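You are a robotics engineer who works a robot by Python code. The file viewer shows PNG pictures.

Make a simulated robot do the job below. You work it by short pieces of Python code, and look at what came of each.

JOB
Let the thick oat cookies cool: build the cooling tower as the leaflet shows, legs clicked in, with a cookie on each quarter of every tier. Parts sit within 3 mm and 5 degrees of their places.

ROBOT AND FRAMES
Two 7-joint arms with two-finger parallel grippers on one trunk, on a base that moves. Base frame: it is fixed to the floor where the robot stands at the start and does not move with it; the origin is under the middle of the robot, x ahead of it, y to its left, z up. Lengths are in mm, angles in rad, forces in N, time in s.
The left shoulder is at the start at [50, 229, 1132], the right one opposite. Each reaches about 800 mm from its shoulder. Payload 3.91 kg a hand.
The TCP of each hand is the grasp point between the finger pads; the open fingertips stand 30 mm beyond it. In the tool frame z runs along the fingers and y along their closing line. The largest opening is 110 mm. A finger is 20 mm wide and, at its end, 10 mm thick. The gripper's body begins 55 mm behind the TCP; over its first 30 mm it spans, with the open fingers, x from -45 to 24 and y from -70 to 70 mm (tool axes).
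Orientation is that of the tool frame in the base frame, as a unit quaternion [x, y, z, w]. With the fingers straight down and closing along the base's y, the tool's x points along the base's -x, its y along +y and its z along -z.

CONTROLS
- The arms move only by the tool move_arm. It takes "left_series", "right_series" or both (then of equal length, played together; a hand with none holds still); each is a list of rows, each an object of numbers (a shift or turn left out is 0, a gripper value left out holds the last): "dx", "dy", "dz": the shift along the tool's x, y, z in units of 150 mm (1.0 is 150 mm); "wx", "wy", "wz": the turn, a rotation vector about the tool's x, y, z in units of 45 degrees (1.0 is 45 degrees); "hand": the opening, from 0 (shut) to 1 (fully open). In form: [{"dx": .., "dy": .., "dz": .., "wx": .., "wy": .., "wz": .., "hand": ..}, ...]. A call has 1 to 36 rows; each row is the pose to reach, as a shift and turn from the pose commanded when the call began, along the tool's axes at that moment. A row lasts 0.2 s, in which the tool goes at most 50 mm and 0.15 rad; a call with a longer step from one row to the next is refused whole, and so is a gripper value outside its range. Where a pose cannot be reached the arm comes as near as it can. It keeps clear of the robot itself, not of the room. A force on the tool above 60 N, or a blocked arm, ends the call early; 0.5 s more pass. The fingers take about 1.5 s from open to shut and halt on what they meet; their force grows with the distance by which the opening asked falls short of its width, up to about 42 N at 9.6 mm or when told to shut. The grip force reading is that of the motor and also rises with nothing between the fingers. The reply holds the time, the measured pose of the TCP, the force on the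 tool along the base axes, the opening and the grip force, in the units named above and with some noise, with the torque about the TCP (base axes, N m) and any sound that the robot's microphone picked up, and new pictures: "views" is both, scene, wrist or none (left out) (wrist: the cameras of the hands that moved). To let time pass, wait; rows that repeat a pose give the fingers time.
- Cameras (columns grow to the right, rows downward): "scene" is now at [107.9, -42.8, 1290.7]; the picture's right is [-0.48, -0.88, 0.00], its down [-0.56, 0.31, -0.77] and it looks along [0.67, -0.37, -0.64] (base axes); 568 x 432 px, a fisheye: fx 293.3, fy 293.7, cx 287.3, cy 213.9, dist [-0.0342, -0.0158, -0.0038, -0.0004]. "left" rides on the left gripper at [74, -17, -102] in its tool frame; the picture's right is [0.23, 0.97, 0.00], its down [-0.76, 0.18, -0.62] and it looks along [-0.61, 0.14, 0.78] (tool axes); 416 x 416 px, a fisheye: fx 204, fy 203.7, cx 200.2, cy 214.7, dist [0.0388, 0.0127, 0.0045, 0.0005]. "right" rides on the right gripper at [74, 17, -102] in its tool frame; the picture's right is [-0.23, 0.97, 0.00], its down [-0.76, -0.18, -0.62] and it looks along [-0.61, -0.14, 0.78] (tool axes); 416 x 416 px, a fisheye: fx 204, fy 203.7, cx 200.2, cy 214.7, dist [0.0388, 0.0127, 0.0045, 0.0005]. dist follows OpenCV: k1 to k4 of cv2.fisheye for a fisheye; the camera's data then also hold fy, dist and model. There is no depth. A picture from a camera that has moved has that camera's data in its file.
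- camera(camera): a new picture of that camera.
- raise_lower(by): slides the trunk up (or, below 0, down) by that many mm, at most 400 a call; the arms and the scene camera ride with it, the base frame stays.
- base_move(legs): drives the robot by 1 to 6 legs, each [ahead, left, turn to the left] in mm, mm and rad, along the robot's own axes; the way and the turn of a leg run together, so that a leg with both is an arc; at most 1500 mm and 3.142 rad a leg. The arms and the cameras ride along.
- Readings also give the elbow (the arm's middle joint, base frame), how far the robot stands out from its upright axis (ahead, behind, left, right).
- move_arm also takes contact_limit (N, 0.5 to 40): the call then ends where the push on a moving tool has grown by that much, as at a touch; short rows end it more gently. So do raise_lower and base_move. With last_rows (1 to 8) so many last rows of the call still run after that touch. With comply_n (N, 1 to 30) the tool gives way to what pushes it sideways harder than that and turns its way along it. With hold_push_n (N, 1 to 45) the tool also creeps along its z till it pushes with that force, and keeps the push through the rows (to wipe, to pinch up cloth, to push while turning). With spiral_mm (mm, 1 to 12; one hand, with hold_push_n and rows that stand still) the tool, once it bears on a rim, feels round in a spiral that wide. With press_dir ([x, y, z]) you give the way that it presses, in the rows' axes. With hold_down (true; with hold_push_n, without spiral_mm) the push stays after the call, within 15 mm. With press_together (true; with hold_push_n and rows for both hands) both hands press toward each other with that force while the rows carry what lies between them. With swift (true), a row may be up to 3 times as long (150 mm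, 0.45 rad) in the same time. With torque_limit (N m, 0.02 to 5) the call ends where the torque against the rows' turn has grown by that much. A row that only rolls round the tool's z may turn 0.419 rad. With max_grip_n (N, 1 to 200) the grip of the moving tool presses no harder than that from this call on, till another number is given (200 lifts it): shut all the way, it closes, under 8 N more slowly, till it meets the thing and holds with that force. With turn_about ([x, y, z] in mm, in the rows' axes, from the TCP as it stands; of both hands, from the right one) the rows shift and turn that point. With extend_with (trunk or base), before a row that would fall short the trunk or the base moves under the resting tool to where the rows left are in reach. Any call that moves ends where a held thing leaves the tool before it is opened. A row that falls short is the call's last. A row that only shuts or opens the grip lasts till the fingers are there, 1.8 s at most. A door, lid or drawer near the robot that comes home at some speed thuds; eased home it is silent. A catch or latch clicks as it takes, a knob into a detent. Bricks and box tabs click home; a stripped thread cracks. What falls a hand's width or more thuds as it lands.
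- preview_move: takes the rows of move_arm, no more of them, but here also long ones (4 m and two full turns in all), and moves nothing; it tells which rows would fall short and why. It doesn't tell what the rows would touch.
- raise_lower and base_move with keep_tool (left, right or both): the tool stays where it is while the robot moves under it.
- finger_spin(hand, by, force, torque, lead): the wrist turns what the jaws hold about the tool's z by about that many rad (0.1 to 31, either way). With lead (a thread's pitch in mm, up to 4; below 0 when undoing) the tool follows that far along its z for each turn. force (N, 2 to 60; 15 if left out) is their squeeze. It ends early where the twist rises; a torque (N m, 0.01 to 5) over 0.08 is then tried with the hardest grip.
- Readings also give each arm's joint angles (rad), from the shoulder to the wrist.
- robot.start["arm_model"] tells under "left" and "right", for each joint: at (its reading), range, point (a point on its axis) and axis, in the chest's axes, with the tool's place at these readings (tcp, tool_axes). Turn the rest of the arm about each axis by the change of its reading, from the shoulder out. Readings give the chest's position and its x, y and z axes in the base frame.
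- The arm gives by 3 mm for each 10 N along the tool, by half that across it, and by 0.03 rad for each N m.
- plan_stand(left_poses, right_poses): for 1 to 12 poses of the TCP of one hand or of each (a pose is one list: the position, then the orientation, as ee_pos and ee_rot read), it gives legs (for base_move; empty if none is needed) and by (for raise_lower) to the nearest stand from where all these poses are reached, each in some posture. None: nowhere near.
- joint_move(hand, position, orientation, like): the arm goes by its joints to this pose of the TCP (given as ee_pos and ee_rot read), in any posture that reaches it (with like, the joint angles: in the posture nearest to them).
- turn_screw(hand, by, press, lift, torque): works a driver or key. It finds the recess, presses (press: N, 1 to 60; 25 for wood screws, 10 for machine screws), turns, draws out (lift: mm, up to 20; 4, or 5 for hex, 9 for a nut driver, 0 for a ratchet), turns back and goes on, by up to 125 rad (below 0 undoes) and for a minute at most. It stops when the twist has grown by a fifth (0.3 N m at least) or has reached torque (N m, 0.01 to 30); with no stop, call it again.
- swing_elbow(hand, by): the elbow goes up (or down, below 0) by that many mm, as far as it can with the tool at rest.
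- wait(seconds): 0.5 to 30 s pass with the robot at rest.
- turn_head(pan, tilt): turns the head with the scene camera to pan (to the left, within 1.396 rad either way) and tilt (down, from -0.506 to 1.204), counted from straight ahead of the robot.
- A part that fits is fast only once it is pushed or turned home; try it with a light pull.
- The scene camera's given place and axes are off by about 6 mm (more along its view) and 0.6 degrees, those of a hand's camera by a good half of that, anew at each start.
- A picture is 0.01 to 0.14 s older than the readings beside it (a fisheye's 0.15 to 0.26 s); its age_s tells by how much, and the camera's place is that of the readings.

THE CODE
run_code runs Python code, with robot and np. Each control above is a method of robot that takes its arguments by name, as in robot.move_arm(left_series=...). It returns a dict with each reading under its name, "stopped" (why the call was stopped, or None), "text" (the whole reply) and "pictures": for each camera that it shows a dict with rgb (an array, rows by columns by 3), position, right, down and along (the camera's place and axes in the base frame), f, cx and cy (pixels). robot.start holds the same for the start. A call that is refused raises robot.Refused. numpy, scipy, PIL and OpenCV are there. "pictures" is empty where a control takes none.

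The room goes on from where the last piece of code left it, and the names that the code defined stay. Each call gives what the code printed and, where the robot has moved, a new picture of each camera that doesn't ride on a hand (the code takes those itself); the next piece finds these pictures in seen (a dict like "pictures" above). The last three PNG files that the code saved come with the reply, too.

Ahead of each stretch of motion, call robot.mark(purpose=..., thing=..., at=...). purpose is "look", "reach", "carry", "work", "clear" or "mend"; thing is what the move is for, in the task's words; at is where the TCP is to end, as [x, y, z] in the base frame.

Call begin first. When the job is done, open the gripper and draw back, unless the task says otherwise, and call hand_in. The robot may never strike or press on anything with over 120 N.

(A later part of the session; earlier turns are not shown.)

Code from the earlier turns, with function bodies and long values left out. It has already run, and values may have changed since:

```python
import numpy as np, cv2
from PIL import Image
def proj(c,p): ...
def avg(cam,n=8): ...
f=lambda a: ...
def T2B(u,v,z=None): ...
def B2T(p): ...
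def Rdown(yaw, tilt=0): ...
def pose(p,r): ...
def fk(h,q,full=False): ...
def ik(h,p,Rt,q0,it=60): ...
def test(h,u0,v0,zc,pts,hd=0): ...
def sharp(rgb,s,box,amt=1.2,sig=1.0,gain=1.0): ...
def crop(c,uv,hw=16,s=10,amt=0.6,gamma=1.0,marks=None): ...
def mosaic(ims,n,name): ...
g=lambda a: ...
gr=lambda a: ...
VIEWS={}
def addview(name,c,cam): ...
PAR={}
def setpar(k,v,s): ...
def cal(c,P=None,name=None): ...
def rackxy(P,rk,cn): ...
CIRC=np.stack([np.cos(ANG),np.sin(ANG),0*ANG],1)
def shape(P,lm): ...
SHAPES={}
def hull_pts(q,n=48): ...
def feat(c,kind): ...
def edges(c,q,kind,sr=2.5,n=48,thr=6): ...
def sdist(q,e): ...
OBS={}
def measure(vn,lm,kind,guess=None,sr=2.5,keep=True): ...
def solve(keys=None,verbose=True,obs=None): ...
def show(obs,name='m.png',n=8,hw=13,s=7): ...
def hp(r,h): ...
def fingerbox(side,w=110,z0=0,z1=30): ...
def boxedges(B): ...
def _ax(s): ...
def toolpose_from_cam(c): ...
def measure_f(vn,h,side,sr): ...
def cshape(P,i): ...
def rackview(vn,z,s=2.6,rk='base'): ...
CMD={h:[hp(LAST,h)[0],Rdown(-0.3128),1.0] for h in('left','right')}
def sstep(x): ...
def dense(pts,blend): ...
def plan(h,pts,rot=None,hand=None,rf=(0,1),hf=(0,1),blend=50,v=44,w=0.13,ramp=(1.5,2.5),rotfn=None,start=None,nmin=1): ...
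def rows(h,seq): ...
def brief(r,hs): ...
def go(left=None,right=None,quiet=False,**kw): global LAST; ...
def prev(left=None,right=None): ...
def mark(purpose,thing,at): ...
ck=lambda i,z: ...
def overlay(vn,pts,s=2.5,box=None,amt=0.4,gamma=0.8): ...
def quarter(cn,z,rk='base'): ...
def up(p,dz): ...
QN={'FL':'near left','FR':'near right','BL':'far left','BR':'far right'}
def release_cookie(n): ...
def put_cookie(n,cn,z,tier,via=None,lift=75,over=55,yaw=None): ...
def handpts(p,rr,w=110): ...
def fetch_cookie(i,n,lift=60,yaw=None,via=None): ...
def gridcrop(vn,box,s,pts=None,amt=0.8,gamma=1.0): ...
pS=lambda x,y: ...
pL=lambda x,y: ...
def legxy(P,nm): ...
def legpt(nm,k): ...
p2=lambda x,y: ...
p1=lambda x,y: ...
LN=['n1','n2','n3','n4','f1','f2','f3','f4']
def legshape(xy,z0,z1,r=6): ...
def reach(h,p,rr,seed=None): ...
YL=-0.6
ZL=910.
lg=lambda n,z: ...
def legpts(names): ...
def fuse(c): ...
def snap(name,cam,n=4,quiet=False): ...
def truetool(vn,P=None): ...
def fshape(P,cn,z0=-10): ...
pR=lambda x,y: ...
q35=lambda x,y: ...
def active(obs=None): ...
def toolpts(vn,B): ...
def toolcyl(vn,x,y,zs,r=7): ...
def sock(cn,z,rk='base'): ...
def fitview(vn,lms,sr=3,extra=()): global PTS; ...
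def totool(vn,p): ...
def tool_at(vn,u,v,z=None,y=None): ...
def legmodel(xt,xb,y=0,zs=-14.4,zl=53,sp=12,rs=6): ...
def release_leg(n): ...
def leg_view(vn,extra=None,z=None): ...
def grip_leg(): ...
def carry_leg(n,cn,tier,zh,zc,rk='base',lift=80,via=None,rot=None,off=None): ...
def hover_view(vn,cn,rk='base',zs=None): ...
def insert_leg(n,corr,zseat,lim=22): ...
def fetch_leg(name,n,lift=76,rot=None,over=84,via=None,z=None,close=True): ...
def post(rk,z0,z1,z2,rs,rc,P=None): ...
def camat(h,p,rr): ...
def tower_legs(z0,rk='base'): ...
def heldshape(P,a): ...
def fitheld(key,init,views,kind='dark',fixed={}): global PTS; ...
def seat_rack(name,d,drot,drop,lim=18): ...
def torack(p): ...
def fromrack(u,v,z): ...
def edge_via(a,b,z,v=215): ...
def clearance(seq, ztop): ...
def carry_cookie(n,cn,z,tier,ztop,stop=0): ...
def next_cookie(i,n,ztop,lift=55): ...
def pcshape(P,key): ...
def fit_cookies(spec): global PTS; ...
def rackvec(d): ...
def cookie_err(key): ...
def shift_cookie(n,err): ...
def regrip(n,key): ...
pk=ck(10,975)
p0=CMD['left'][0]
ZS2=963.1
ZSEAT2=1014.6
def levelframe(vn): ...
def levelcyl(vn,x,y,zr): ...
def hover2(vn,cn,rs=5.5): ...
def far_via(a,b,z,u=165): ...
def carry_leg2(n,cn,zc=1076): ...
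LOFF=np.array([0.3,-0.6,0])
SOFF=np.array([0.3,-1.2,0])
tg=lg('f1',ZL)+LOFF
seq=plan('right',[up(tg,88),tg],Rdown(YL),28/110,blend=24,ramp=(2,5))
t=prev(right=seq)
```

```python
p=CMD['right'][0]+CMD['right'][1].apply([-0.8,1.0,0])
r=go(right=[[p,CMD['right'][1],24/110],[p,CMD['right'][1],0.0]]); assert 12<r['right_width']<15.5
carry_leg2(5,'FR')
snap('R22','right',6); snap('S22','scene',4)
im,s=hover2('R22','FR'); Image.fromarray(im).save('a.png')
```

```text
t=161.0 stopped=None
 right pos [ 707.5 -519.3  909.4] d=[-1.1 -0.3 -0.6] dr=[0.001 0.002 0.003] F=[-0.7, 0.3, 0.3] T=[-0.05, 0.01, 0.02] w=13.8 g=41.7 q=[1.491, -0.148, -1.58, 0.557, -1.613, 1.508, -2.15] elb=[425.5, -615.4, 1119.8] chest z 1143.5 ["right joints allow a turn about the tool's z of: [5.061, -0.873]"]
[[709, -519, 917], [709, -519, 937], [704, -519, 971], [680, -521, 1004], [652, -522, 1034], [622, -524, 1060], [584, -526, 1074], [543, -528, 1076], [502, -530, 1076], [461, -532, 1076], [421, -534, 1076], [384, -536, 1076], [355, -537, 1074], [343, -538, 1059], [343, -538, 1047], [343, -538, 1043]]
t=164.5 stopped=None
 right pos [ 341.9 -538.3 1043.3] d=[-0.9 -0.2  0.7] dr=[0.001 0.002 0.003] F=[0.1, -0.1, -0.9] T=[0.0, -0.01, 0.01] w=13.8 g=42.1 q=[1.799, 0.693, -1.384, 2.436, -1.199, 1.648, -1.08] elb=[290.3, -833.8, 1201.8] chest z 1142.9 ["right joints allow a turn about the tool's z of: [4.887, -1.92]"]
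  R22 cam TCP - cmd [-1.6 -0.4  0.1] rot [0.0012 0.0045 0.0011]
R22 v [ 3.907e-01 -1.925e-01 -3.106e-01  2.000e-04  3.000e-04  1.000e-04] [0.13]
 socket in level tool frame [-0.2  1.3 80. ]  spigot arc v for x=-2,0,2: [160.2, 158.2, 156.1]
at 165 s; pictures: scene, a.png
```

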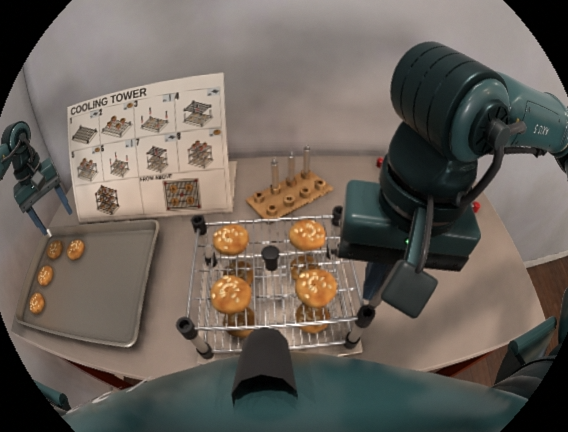

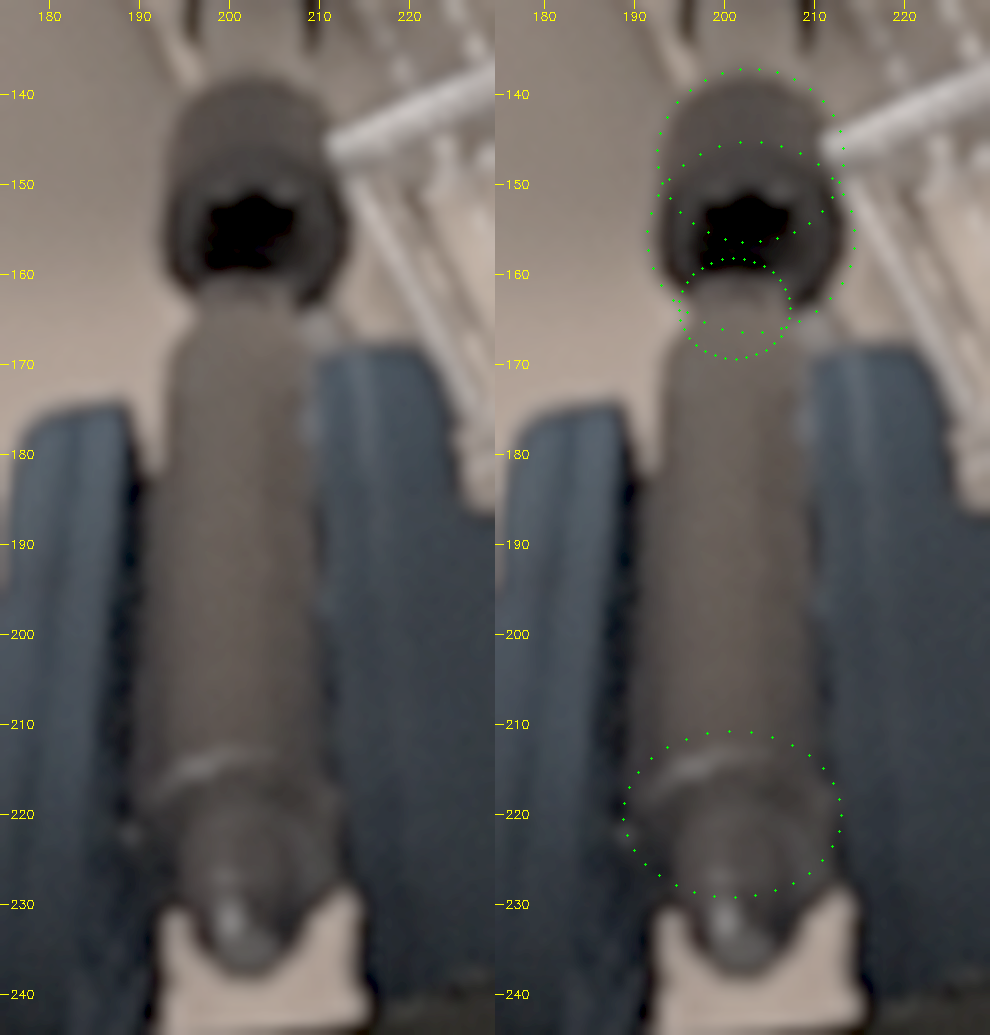

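```python
r=insert_leg(5,(1.3,1.3),ZSEAT2)
snap('R23','right',4); a=gridcrop('R23',(175,130,230,245),9,gamma=0.6)
Image.fromarray(a).save('a.png')
assert 'snap' in r['text'] and CMD['right'][0][2]<ZSEAT2+2.5
def fetch_leg2(name,n,tilt=0,close=True):
    tg=lg(name,ZL)+LOFF; mark('reach',f'leg {n} in the holder',tg); p0=CMD['right'][0]
    pts=[up(p0,76),far_via(tg,p0,p0[2]+62,u=135),up(tg,84),tg] if torack(p0)[0]<0 else [up(p0,78),up(tg,100),tg]
    seq=plan('right',pts,Rdown(YL,tilt),28/110,rf=(.25,.7),blend=[22,50,24] if len(pts)==4 else [22,35],ramp=(3,5))
    print(np.round([x[0] for x in seq]).astype(int).tolist())
    if close: seq+=[[seq[-1][0],seq[-1][1],0.0]]
    t=prev(right=seq); assert t.startswith('every row'),t
    r=go(right=seq); assert not r['stopped']
    if close: assert 12<r['right_width']<15.5 and np.linalg.norm(r['right_wrist_force'])<6
release_leg(5)
LOFF=np.array([1.6,-0.4,0]); SOFF=np.array([0.9,-0.9,0])
fetch_leg2('f2',6)
snap('R24','right',4)
carry_leg2(6,'FL')
snap('R25','right',6); snap('S23','scene',4)
im,s=hover2('R25','FL'); Image.fromarray(np.hstack([a,im])).save('a.png')
```

```text
t=167.0 stopped=stopped in row 9 (right hand): the force on the tool changed by as much as was asked; the commanded pose now lies on the row's line, as far along as the tool got
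 right pos [ 342.8 -537.2 1012.5] d=[ 0.4 -1.   9.9] dr=[0.003 0.001 0.003] F=[0.9, 0.8, 0.8] T=[-0.01, -0.01, 0.01] w=13.8 g=42.3 q=[1.749, 0.691, -1.463, 2.468, -1.309, 1.6, -1.066] elb=[293.6, -836.8, 1188.4] chest z 1143.3 ["right joints allow a turn about the tool's z of: [4.189, -1.92]", 'heard: snap', "stopped in row 9 (right hand): the force on the tool changed by as much as was asked; the commanded pose now lies on the row's line, as far along as the tool got"]
 z 1013.1 snap
  R23 cam TCP - cmd [-0.2  0.4  0.6] rot [0.0022 0.0035 0.0028]
[[342, -536, 1020], [342, -536, 1041], [344, -536, 1076], [380, -539, 1087], [422, -542, 1084], [463, -545, 1082], [505, -548, 1079], [547, -551, 1075], [587, -554, 1065], [625, -556, 1047], [661, -559, 1026], [698, -561, 1006], [719, -563, 977], [720, -563, 948], [720, -563, 927], [720, -563, 914], [720, -563, 910]]
t=172.0 stopped=None
 right pos [ 719.2 -563.4  909.1] d=[-0.6 -0.4 -0.9] dr=[0.003 0.001 0.003] F=[0.5, -0.3, -0.5] T=[0.0, -0.02, -0.03] w=13.5 g=42.5 q=[1.503, -0.148, -1.604, 0.401, -1.574, 1.503, -2.304] elb=[425.4, -615.4, 1121.7] chest z 1143.1 ["right joints allow a turn about the tool's z of: [5.236, -0.698]"]
  R24 cam TCP - cmd [-0.4 -0.6 -0.4] rot [0.0027 0.0024 0.0021]
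[[720, -563, 917], [720, -563, 938], [715, -559, 972], [692, -541, 1003], [667, -522, 1030], [641, -502, 1056], [610, -478, 1072], [577, -452, 1076], [544, -426, 1076], [511, -400, 1076], [478, -374, 1076], [448, -351, 1076], [425, -333, 1075], [414, -325, 1059], [414, -325, 1047], [414, -325, 1043]]
t=175.6 stopped=None
 right pos [ 411.6 -325.2 1042.4] d=[-2.1 -0.5 -0.2] dr=[0.003 0.001 0.003] F=[-0.2, 0.0, -0.6] T=[-0.01, 0.01, 0.01] w=13.5 g=41.9 q=[1.815, -0.106, -1.445, 1.826, -1.307, 1.6, -0.902] elb=[416.0, -623.9, 1216.1] chest z 1142.5 ["right joints allow a turn about the tool's z of: [4.363, -2.094]"]
  R25 cam TCP - cmd [-1.1 -0.6  0.6] rot [0.0027 0.0027 0.0023]
R25 v [ 7.447e-01 -6.231e-01 -5.595e-01  5.000e-04  4.000e-04  1.000e-04] [0.17]
 socket in level tool frame [-0.4  0.6 79.7]  spigot arc v for x=-2,0,2: [160.2, 158.2, 156.2]
at 176 s; pictures: scene, a.png
```

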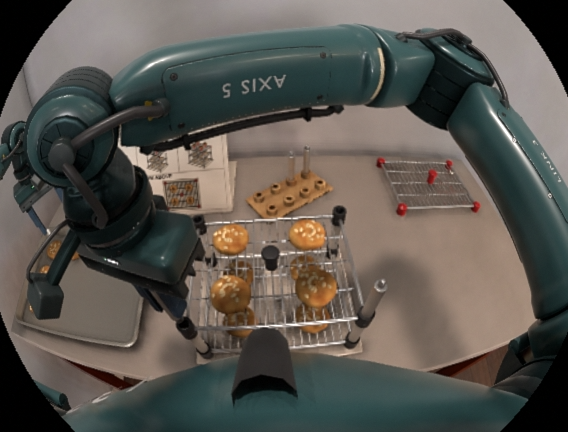

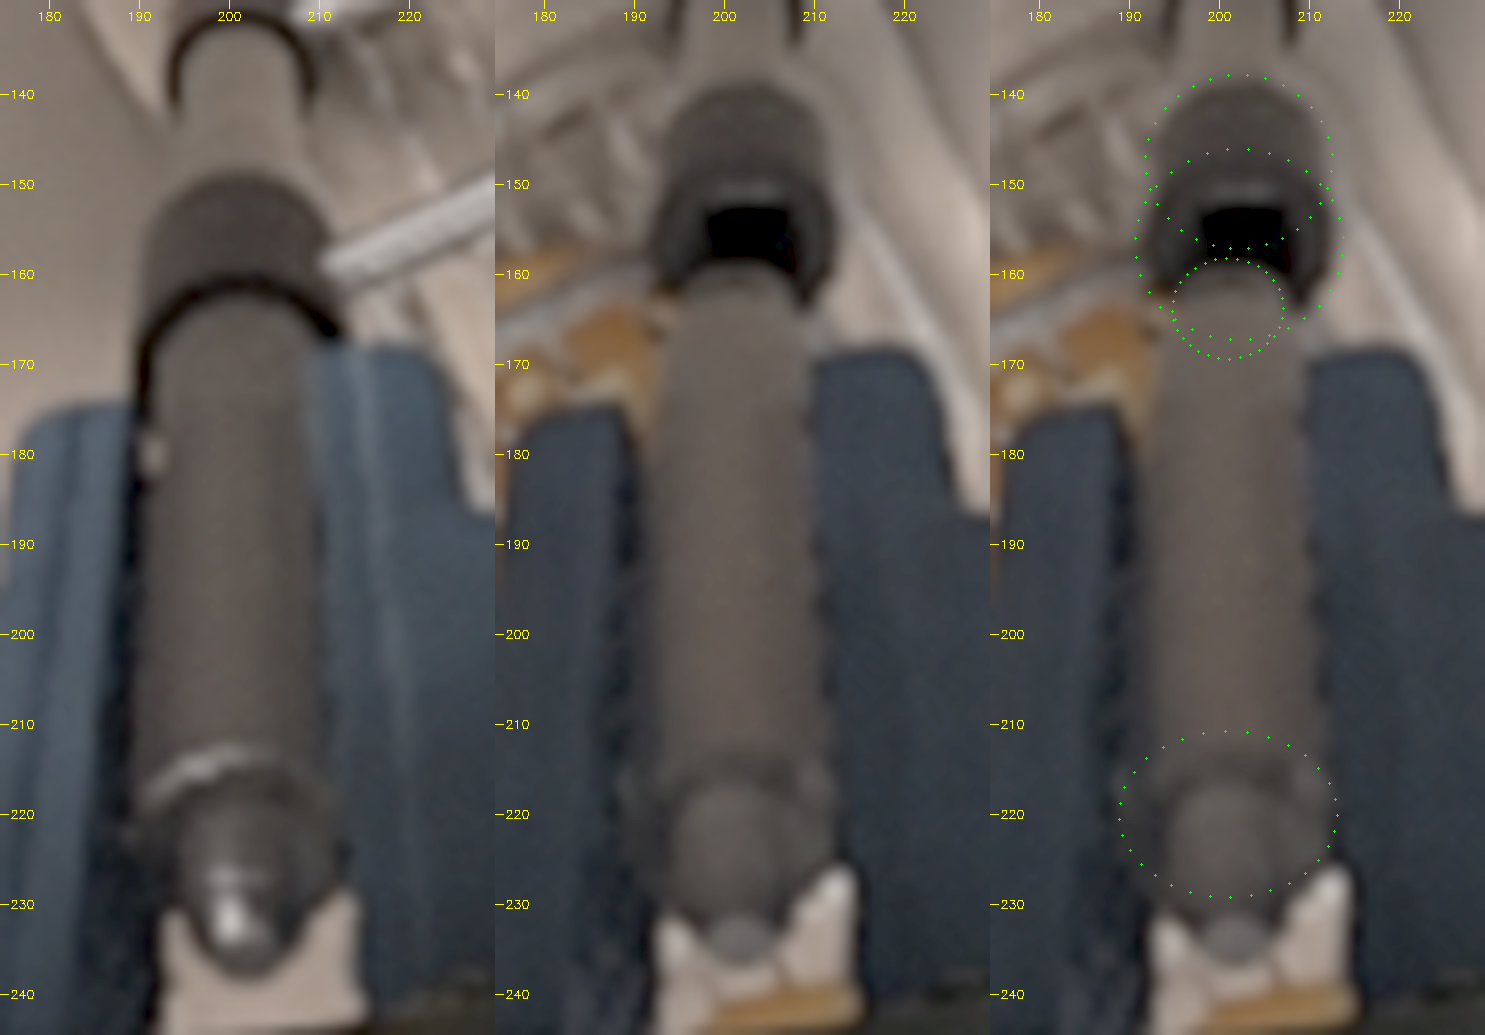

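```python
r=insert_leg(6,(-0.1,0.6),ZSEAT2)
snap('R26','right',4); a=gridcrop('R26',(160,130,240,250),8,gamma=0.6)
Image.fromarray(a).save('a.png')
assert 'snap' in r['text'] and CMD['right'][0][2]<ZSEAT2+2.5
release_leg(6)
TILT=0.17
fetch_leg2('f3',7,tilt=TILT,close=False)
snap('R27','right',6)
def leg_view2(vn):
    box=(160,140,240,260); return np.hstack([gridcrop(vn,box,8,gamma=0.6),gridcrop(vn,box,8,[levelcyl(vn,0,-0.4,[(51,7),(-15,7)])],gamma=0.6)])
Image.fromarray(np.hstack([a,leg_view2('R27')])).save('a.png')
```

```text
t=178.1 stopped=stopped in row 9 (right hand): the force on the tool changed by as much as was asked; the commanded pose now lies on the row's line, as far along as the tool got
 right pos [ 414.  -325.4 1013.2] d=[-0.2 -1.2 10.6] dr=[ 0.002 -0.001  0.001] F=[1.0, -0.6, 1.5] T=[0.02, -0.05, 0.05] w=13.5 g=41.9 q=[1.77, -0.108, -1.504, 1.848, -1.367, 1.555, -0.894] elb=[422.6, -626.9, 1200.7] chest z 1141.0 ["right joints allow a turn about the tool's z of: [4.363, -2.094]", 'heard: snap', "stopped in row 9 (right hand): the force on the tool changed by as much as was asked; the commanded pose now lies on the row's line, as far along as the tool got"]
 z 1013.8 snap
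  R26 cam TCP - cmd [-0.1 -0.2  0.6] rot [0.0027 0.0033 0.0029]
[[414, -324, 1021], [414, -324, 1042], [415, -325, 1077], [442, -349, 1088], [474, -377, 1085], [505, -405, 1083], [536, -433, 1080], [567, -461, 1078], [598, -488, 1070], [628, -515, 1056], [656, -540, 1039], [685, -566, 1022], [713, -591, 1005], [730, -606, 977], [731, -607, 948], [731, -607, 927], [731, -607, 914], [731, -607, 910]]
t=182.6 stopped=None
 right pos [ 728.3 -607.3  905.8] d=[-2.6 -0.5 -4.2] dr=[0.005 0.003 0.006] F=[0.6, -0.9, 0.1] T=[0.01, -0.03, -0.01] w=27.7 g=0.0 q=[1.504, 0.023, -1.632, 0.663, -1.696, 1.382, -2.199] elb=[417.4, -667.4, 1121.5] chest z 1141.2 ["right joints allow a turn about the tool's z of: [5.236, -0.698]"]
  R27 cam TCP - cmd [-0.   0.3 -4.2] rot [0.0037 0.0031 0.0057]
at 183 s; pictures: scene, a.png
```

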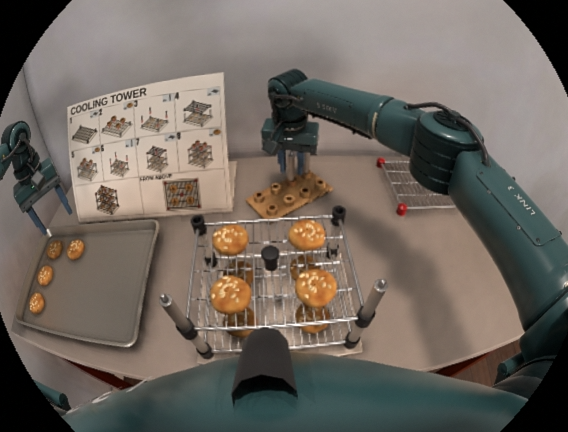

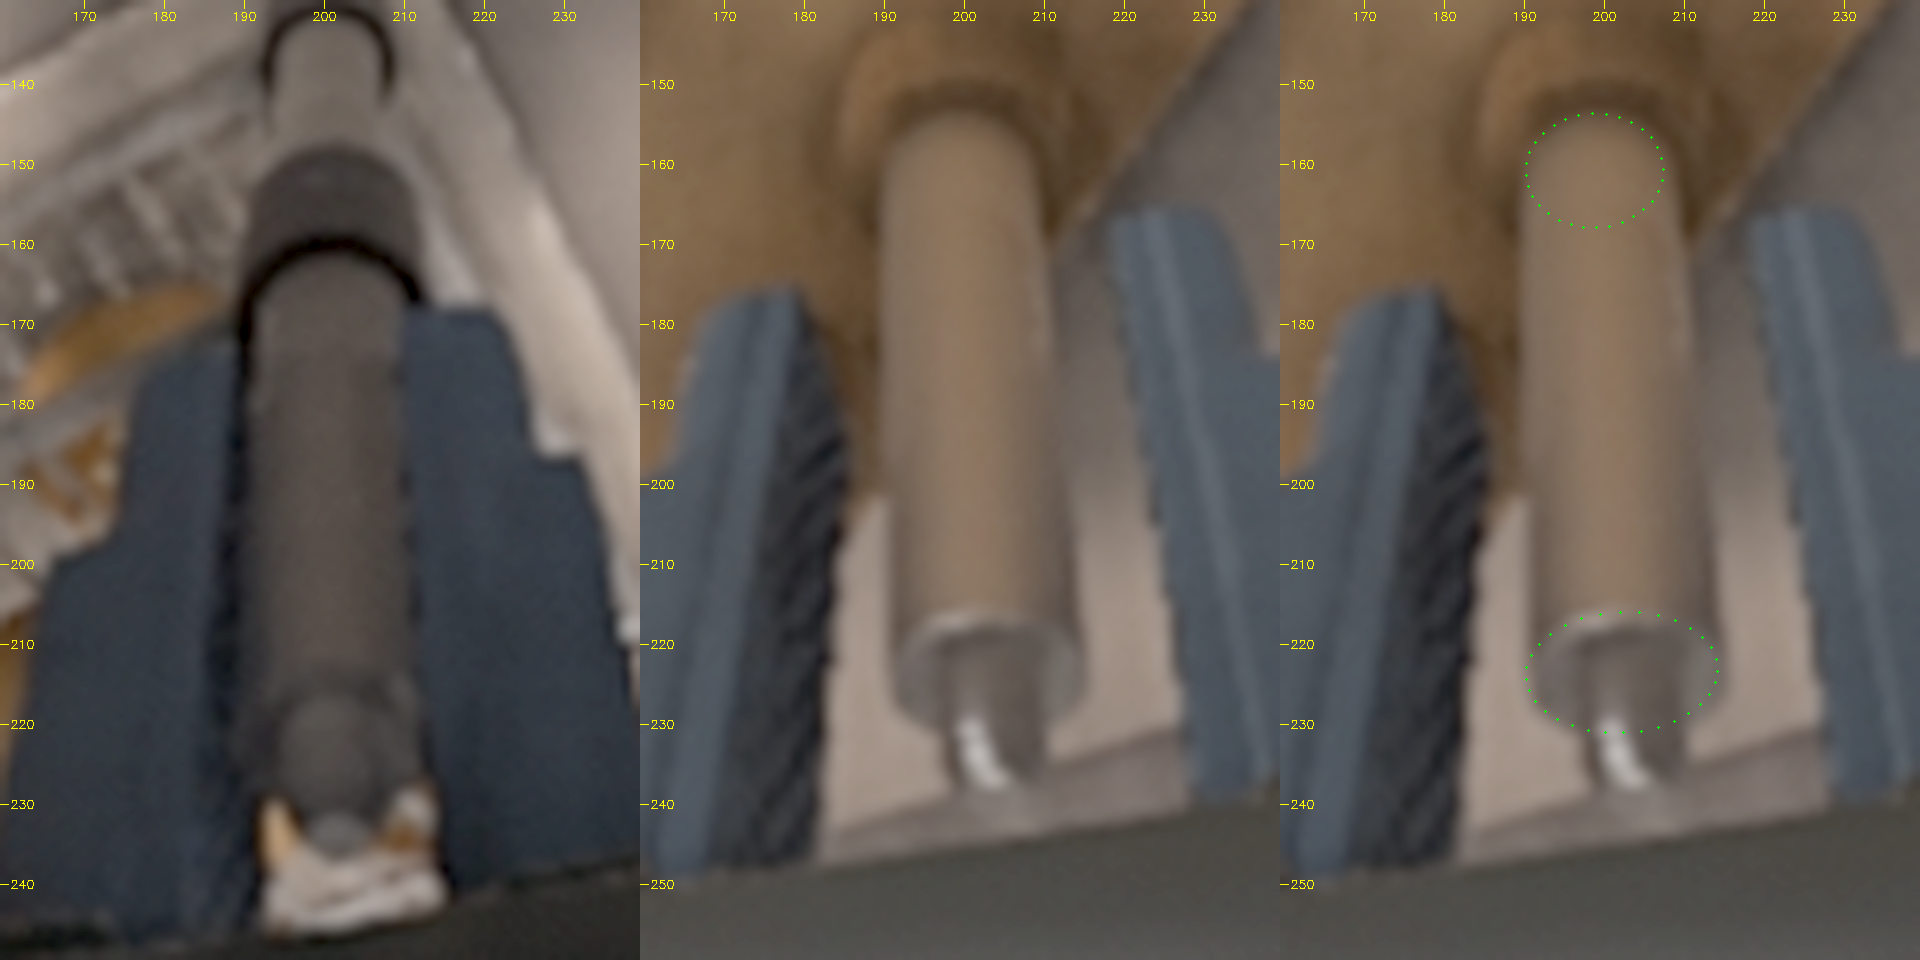

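```python
r=go(right=[[CMD['right'][0],CMD['right'][1],0.0]]); assert 12<r['right_width']<15.5
snap('R28','right',6); Image.fromarray(leg_view2('R28')).save('b.png')
carry_leg2(7,'BL')
snap('R29','right',6); snap('S24','scene',8)
im,s=hover2('R29','BL'); Image.fromarray(im).save('a.png')
fitview('S24',[('t2','BR'),('red','FL'),('red','BL'),('red','FR')],sr=2)
uv=proj(cal(VIEWS['S24'],name='S24'),sock('BL',ZS2+15,'t2')).astype(int); box=(uv[0]-25,uv[1]-40,uv[0]+25,uv[1]+25)
Image.fromarray(np.hstack([gridcrop('S24',box,12,gamma=0.7),gridcrop('S24',box,12,[levelcyl('R29',0,-0.4,[(63,5.5),(51,7),(-15,7)]),shape(PAR,('t2','BL'))],gamma=0.7)])).save('c.png')
```

```text
t=183.4 stopped=None
 right pos [ 728.1 -607.8  905.9] d=[-2.8 -1.  -4.1] dr=[0.005 0.003 0.006] F=[-0.4, -0.6, -0.5] T=[-0.02, 0.01, 0.02] w=13.7 g=42.4 q=[1.506, 0.024, -1.632, 0.665, -1.696, 1.382, -2.197] elb=[415.6, -668.0, 1117.4] chest z 1141.2 ["right joints allow a turn about the tool's z of: [5.236, -0.698]"]
  R28 cam TCP - cmd [-0.3 -0.2 -4. ] rot [0.0035 0.0031 0.0056]
[[731, -607, 917], [731, -607, 938], [726, -600, 972], [708, -572, 997], [688, -542, 1018], [668, -512, 1040], [648, -481, 1060], [626, -447, 1073], [605, -416, 1076], [589, -391, 1075], [582, -381, 1059], [581, -380, 1047], [581, -380, 1043]]
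t=186.3 stopped=None
 right pos [ 579.6 -379.6 1040.3] d=[-1.5  0.4 -2.3] dr=[0.005 0.003 0.006] F=[0.0, 0.3, 0.0] T=[0.02, 0.02, -0.04] w=13.7 g=42.0 q=[1.768, -0.099, -1.517, 1.363, -1.55, 1.672, -1.4] elb=[417.6, -628.6, 1201.3] chest z 1141.2 ["right joints allow a turn about the tool's z of: [4.363, -1.571]"]
  R29 cam TCP - cmd [-0.7  1.1 -2.4] rot [0.0056 0.0046 0.0041]
R29 v [ 4.361e-01  3.536e-01 -2.904e-01 -1.000e-04  3.000e-04  1.000e-04] [0.28]
 socket in level tool frame [ 0.  -0.2 77.6]  spigot arc v for x=-2,0,2: [150.1, 148.1, 146.1]
S24 v [ 4.135e-01  8.470e-02  1.140e-02 -1.000e-04  1.000e-04  0.000e+00] [0.26, 0.12, 0.15, 0.14]
at 186 s; pictures: scene, b.png, a.png, c.png
```

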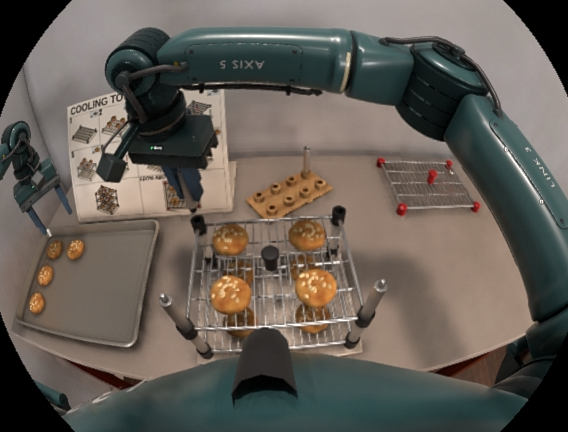

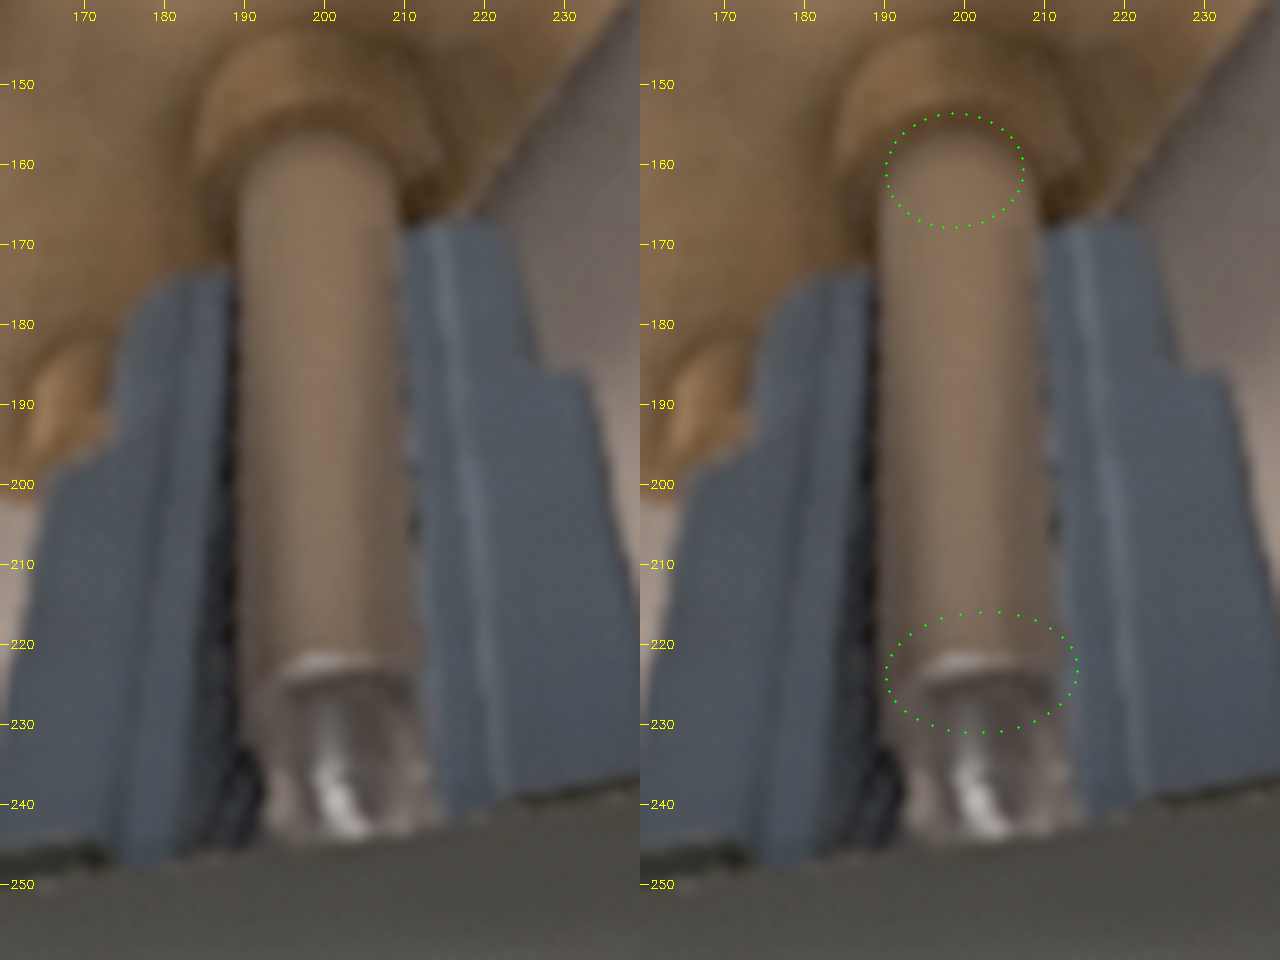

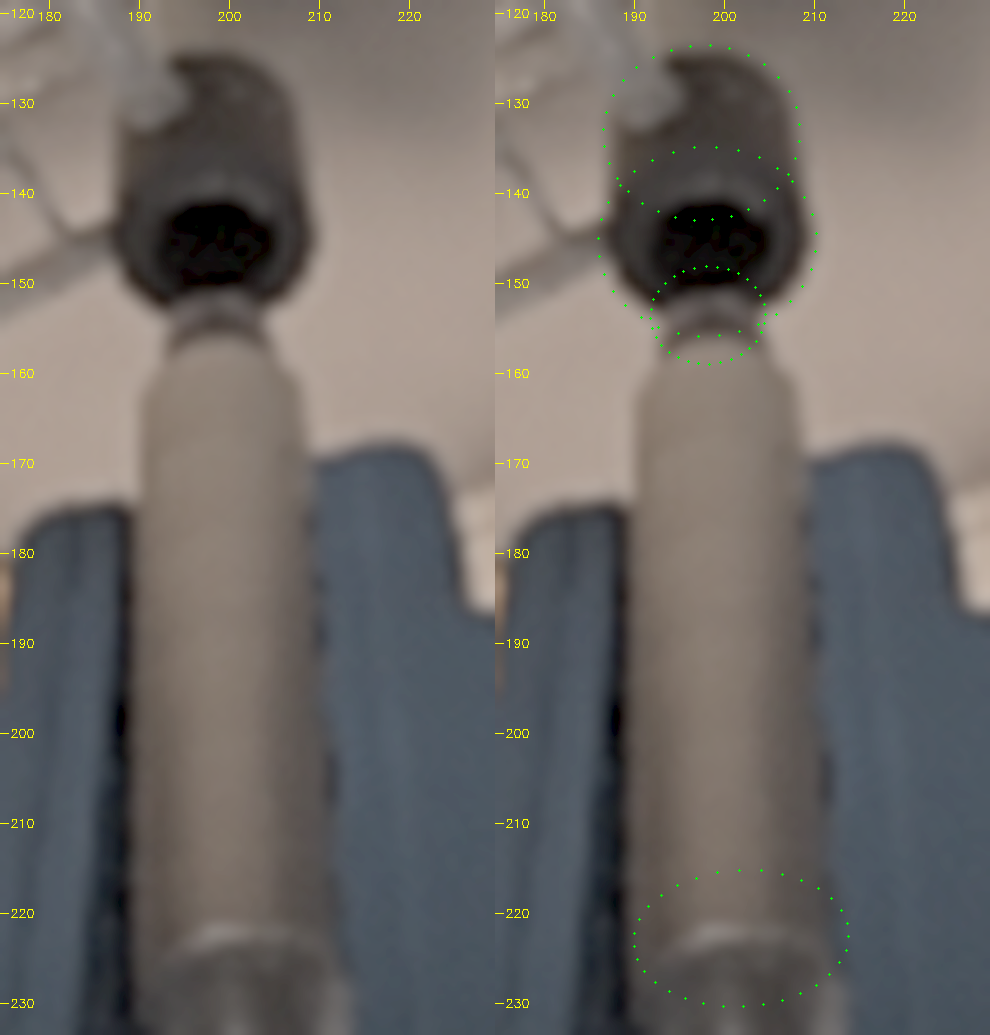

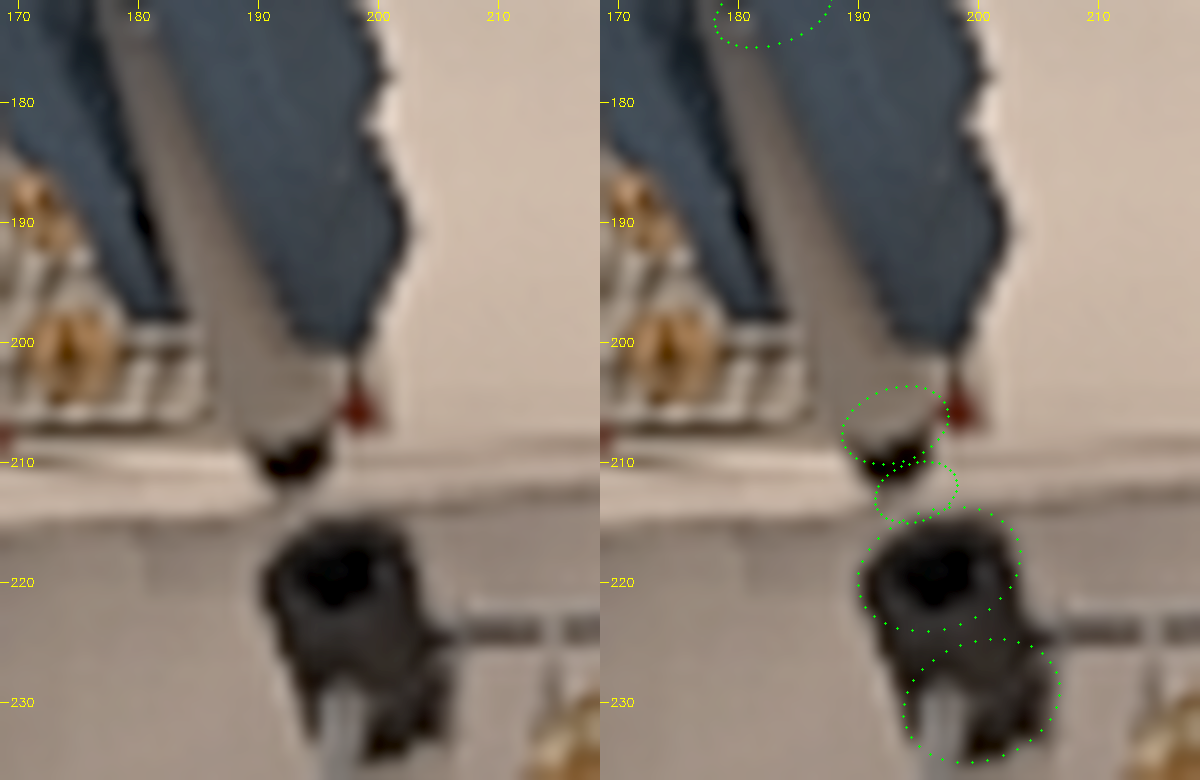

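```python
r=insert_leg(7,(0,0),1012.5)
snap('R30','right',4); a=gridcrop('R30',(160,130,240,250),8,gamma=0.6)
Image.fromarray(a).save('a.png')
assert 'snap' in r['text'] and CMD['right'][0][2]<1013
release_leg(7)
def fetch_leg3(name,n,tilt):
    tg=lg(name,ZL+1.5)+LOFF; mark('reach',f'leg {n} in the holder',tg); p0=CMD['right'][0]
    seq=plan('right',[up(p0,82),up(tg,100),tg],Rdown(YL,tilt),28/110,blend=[20,30],ramp=(3,5))
    print(np.round([x[0] for x in seq]).astype(int).tolist())
    t=prev(right=seq); assert t.startswith('every row'),t
    r=go(right=seq); assert not r['stopped']
fetch_leg3('f4',8,0.19)
snap('R31','right',6)
Image.fromarray(np.hstack([a,leg_view2('R31')])).save('a.png')
```

```text
t=188.4 stopped=None
 right pos [ 579.9 -380.4 1010.3] d=[-1.2 -0.4  7.7] dr=[0.002 0.002 0.003] F=[5.5, 1.4, 19.8] T=[-0.1, 0.31, 0.02] w=13.7 g=41.8 q=[1.717, -0.093, -1.56, 1.391, -1.59, 1.625, -1.379] elb=[418.2, -633.5, 1186.4] chest z 1141.0 ["right joints allow a turn about the tool's z of: [4.363, -1.571]", 'heard: snap']
 z 1002.6 snap
  R30 cam TCP - cmd [-2.1 -0.8  7.8] rot [0.0029 0.0028 0.0036]
[[581, -380, 1009], [581, -380, 1030], [581, -380, 1064], [596, -404, 1078], [616, -438, 1069], [636, -472, 1060], [656, -506, 1050], [676, -540, 1041], [697, -574, 1032], [717, -608, 1023], [736, -641, 1010], [742, -651, 976], [742, -651, 948], [742, -651, 928], [742, -651, 916], [742, -651, 912]]
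t=193.0 stopped=None
 right pos [ 741.5 -648.   908.7] d=[-0.5  2.6 -2.8] dr=[0.001 0.005 0.006] F=[0.1, 0.1, -0.2] T=[0.02, 0.0, -0.04] w=27.7 g=0.1 q=[1.506, 0.019, -1.625, 0.52, -1.688, 1.361, -2.339] elb=[417.7, -666.6, 1121.3] chest z 1141.1 ["right joints allow a turn about the tool's z of: [5.236, -0.698]"]
  R31 cam TCP - cmd [-1.5  1.3 -2.3] rot [0.0038 0.0094 0.0055]
at 193 s; pictures: scene, a.png
```

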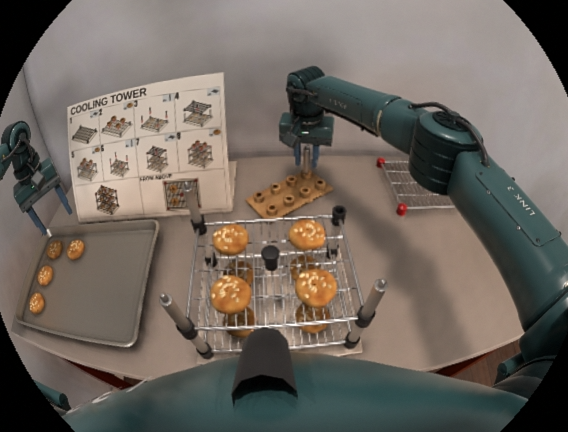

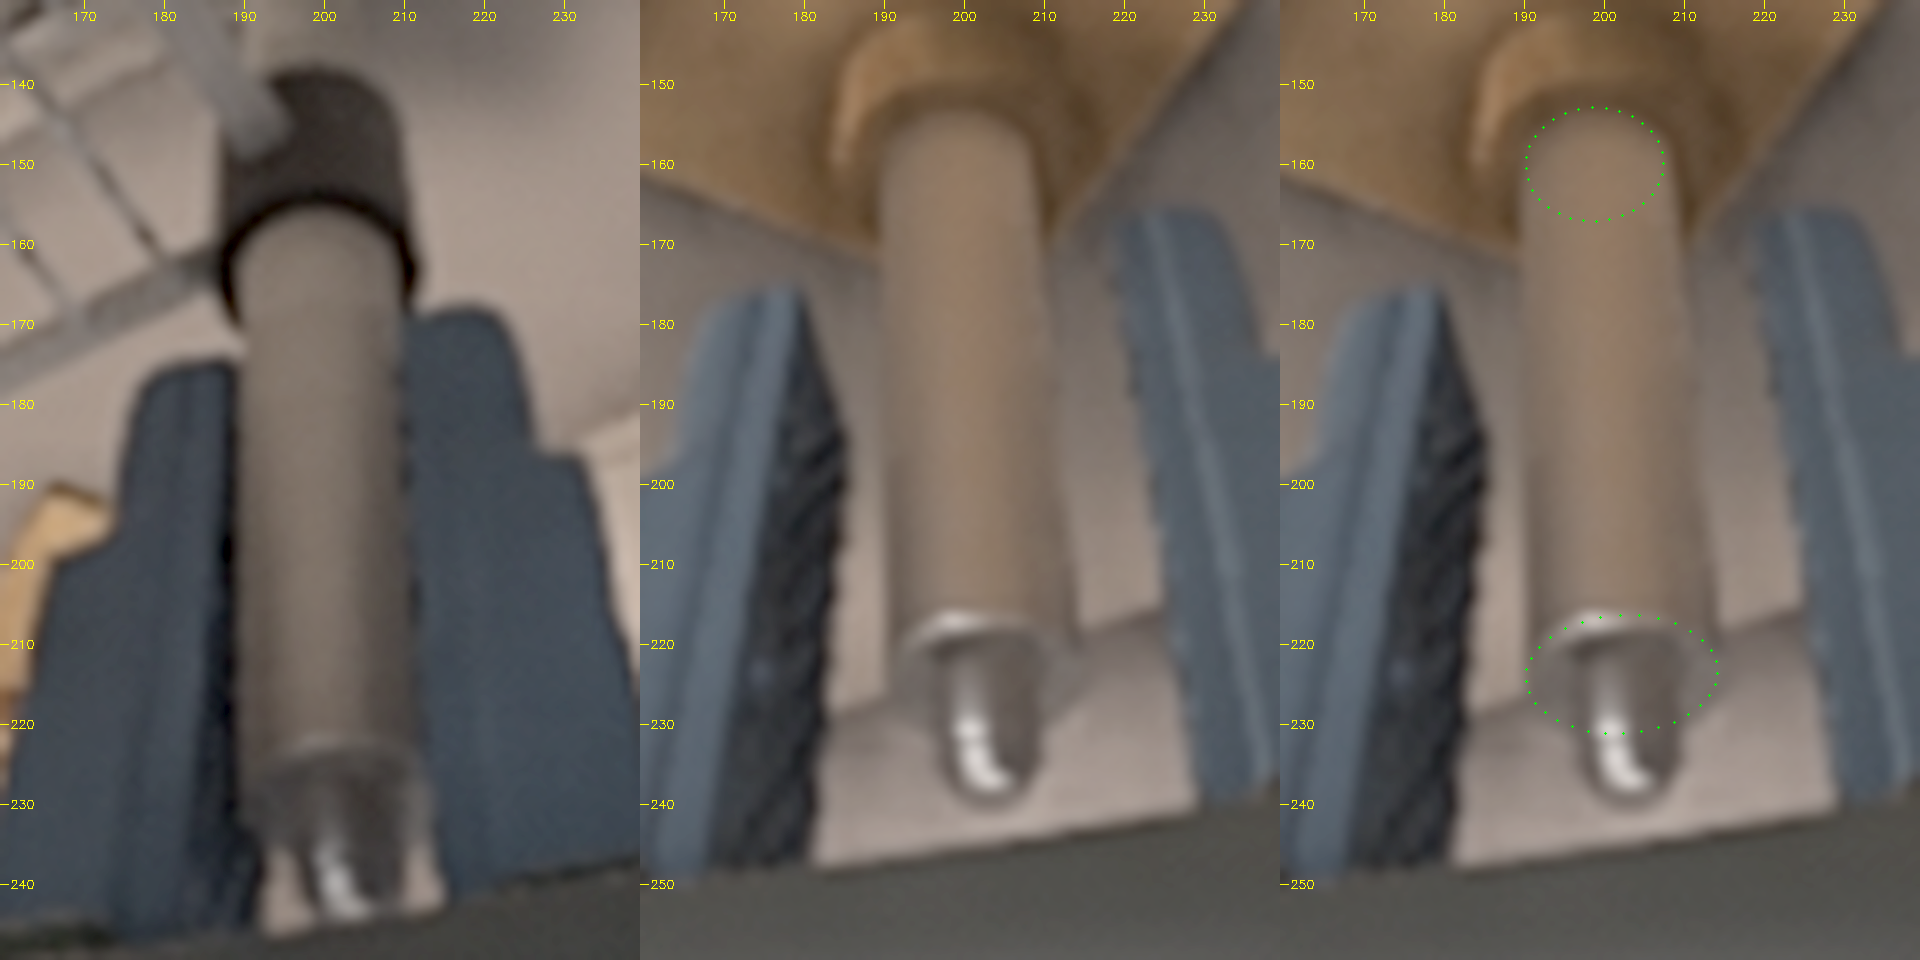

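```python
r=go(right=[[CMD['right'][0],CMD['right'][1],0.0]]); assert 12<r['right_width']<15.5
snap('R32','right',6); Image.fromarray(leg_view2('R32')).save('b.png')
SOFF=np.array([1.2,-1.3,1.5])
carry_leg2(8,'BR')
snap('R33','right',6); snap('S25','scene',8)
im,s=hover2('R33','BR'); Image.fromarray(im).save('a.png')
fitview('S25',[('t2','BL'),('base','FL'),('base','FR'),('red','FR')],sr=2)
uv=proj(cal(VIEWS['S25'],name='S25'),sock('BR',ZS2+15,'t2')).astype(int); box=(uv[0]-25,uv[1]-40,uv[0]+25,uv[1]+25)
Image.fromarray(np.hstack([gridcrop('S25',box,12,gamma=0.7),gridcrop('S25',box,12,[levelcyl('R33',0,-0.4,[(61.5,5.5),(49.5,7),(-16.5,7)]),shape(PAR,('t2','BR'))],gamma=0.7)])).save('c.png')
```

```text
t=193.7 stopped=None
 right pos [ 741.5 -648.1  908.8] d=[-0.5  2.5 -2.7] dr=[0.001 0.005 0.006] F=[0.2, -0.8, -0.4] T=[0.02, 0.01, -0.01] w=13.7 g=42.2 q=[1.506, 0.019, -1.625, 0.518, -1.688, 1.361, -2.339] elb=[417.7, -666.6, 1121.3] chest z 1141.1 ["right joints allow a turn about the tool's z of: [5.236, -0.698]"]
  R32 cam TCP - cmd [-1.6  1.2 -2.2] rot [0.0036 0.0093 0.0054]
[[742, -651, 919], [742, -651, 940], [734, -649, 975], [700, -640, 1001], [665, -632, 1024], [630, -623, 1047], [593, -614, 1067], [556, -605, 1076], [527, -597, 1075], [512, -594, 1061], [511, -593, 1048], [511, -593, 1044]]
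t=196.4 stopped=None
 right pos [ 509.9 -592.8 1041.2] d=[-1.2  0.6 -2.9] dr=[0.001 0.005 0.005] F=[0.0, -0.8, 0.4] T=[-0.01, -0.02, 0.04] w=13.7 g=42.2 q=[1.763, 0.618, -1.504, 1.95, -1.543, 1.688, -1.532] elb=[314.0, -817.1, 1193.0] chest z 1141.1 ["right joints allow a turn about the tool's z of: [4.538, -1.396]"]
  R33 cam TCP - cmd [-1.5 -0.1 -1.8] rot [0.0026 0.0074 0.0052]
R33 v [ 7.278e-01  2.452e-01 -5.584e-01  1.000e-04  4.000e-04  2.000e-04] [0.27]
 socket in level tool frame [ 0.4  0.1 79.2]  spigot arc v for x=-2,0,2: [148.9, 146.9, 144.9]
S25 v [-4.170e-02  7.230e-02  2.152e-01  0.000e+00  2.000e-04  4.000e-04] [0.25, 0.15, 0.19, 0.16]
at 196 s; pictures: scene, b.png, a.png, c.png
```

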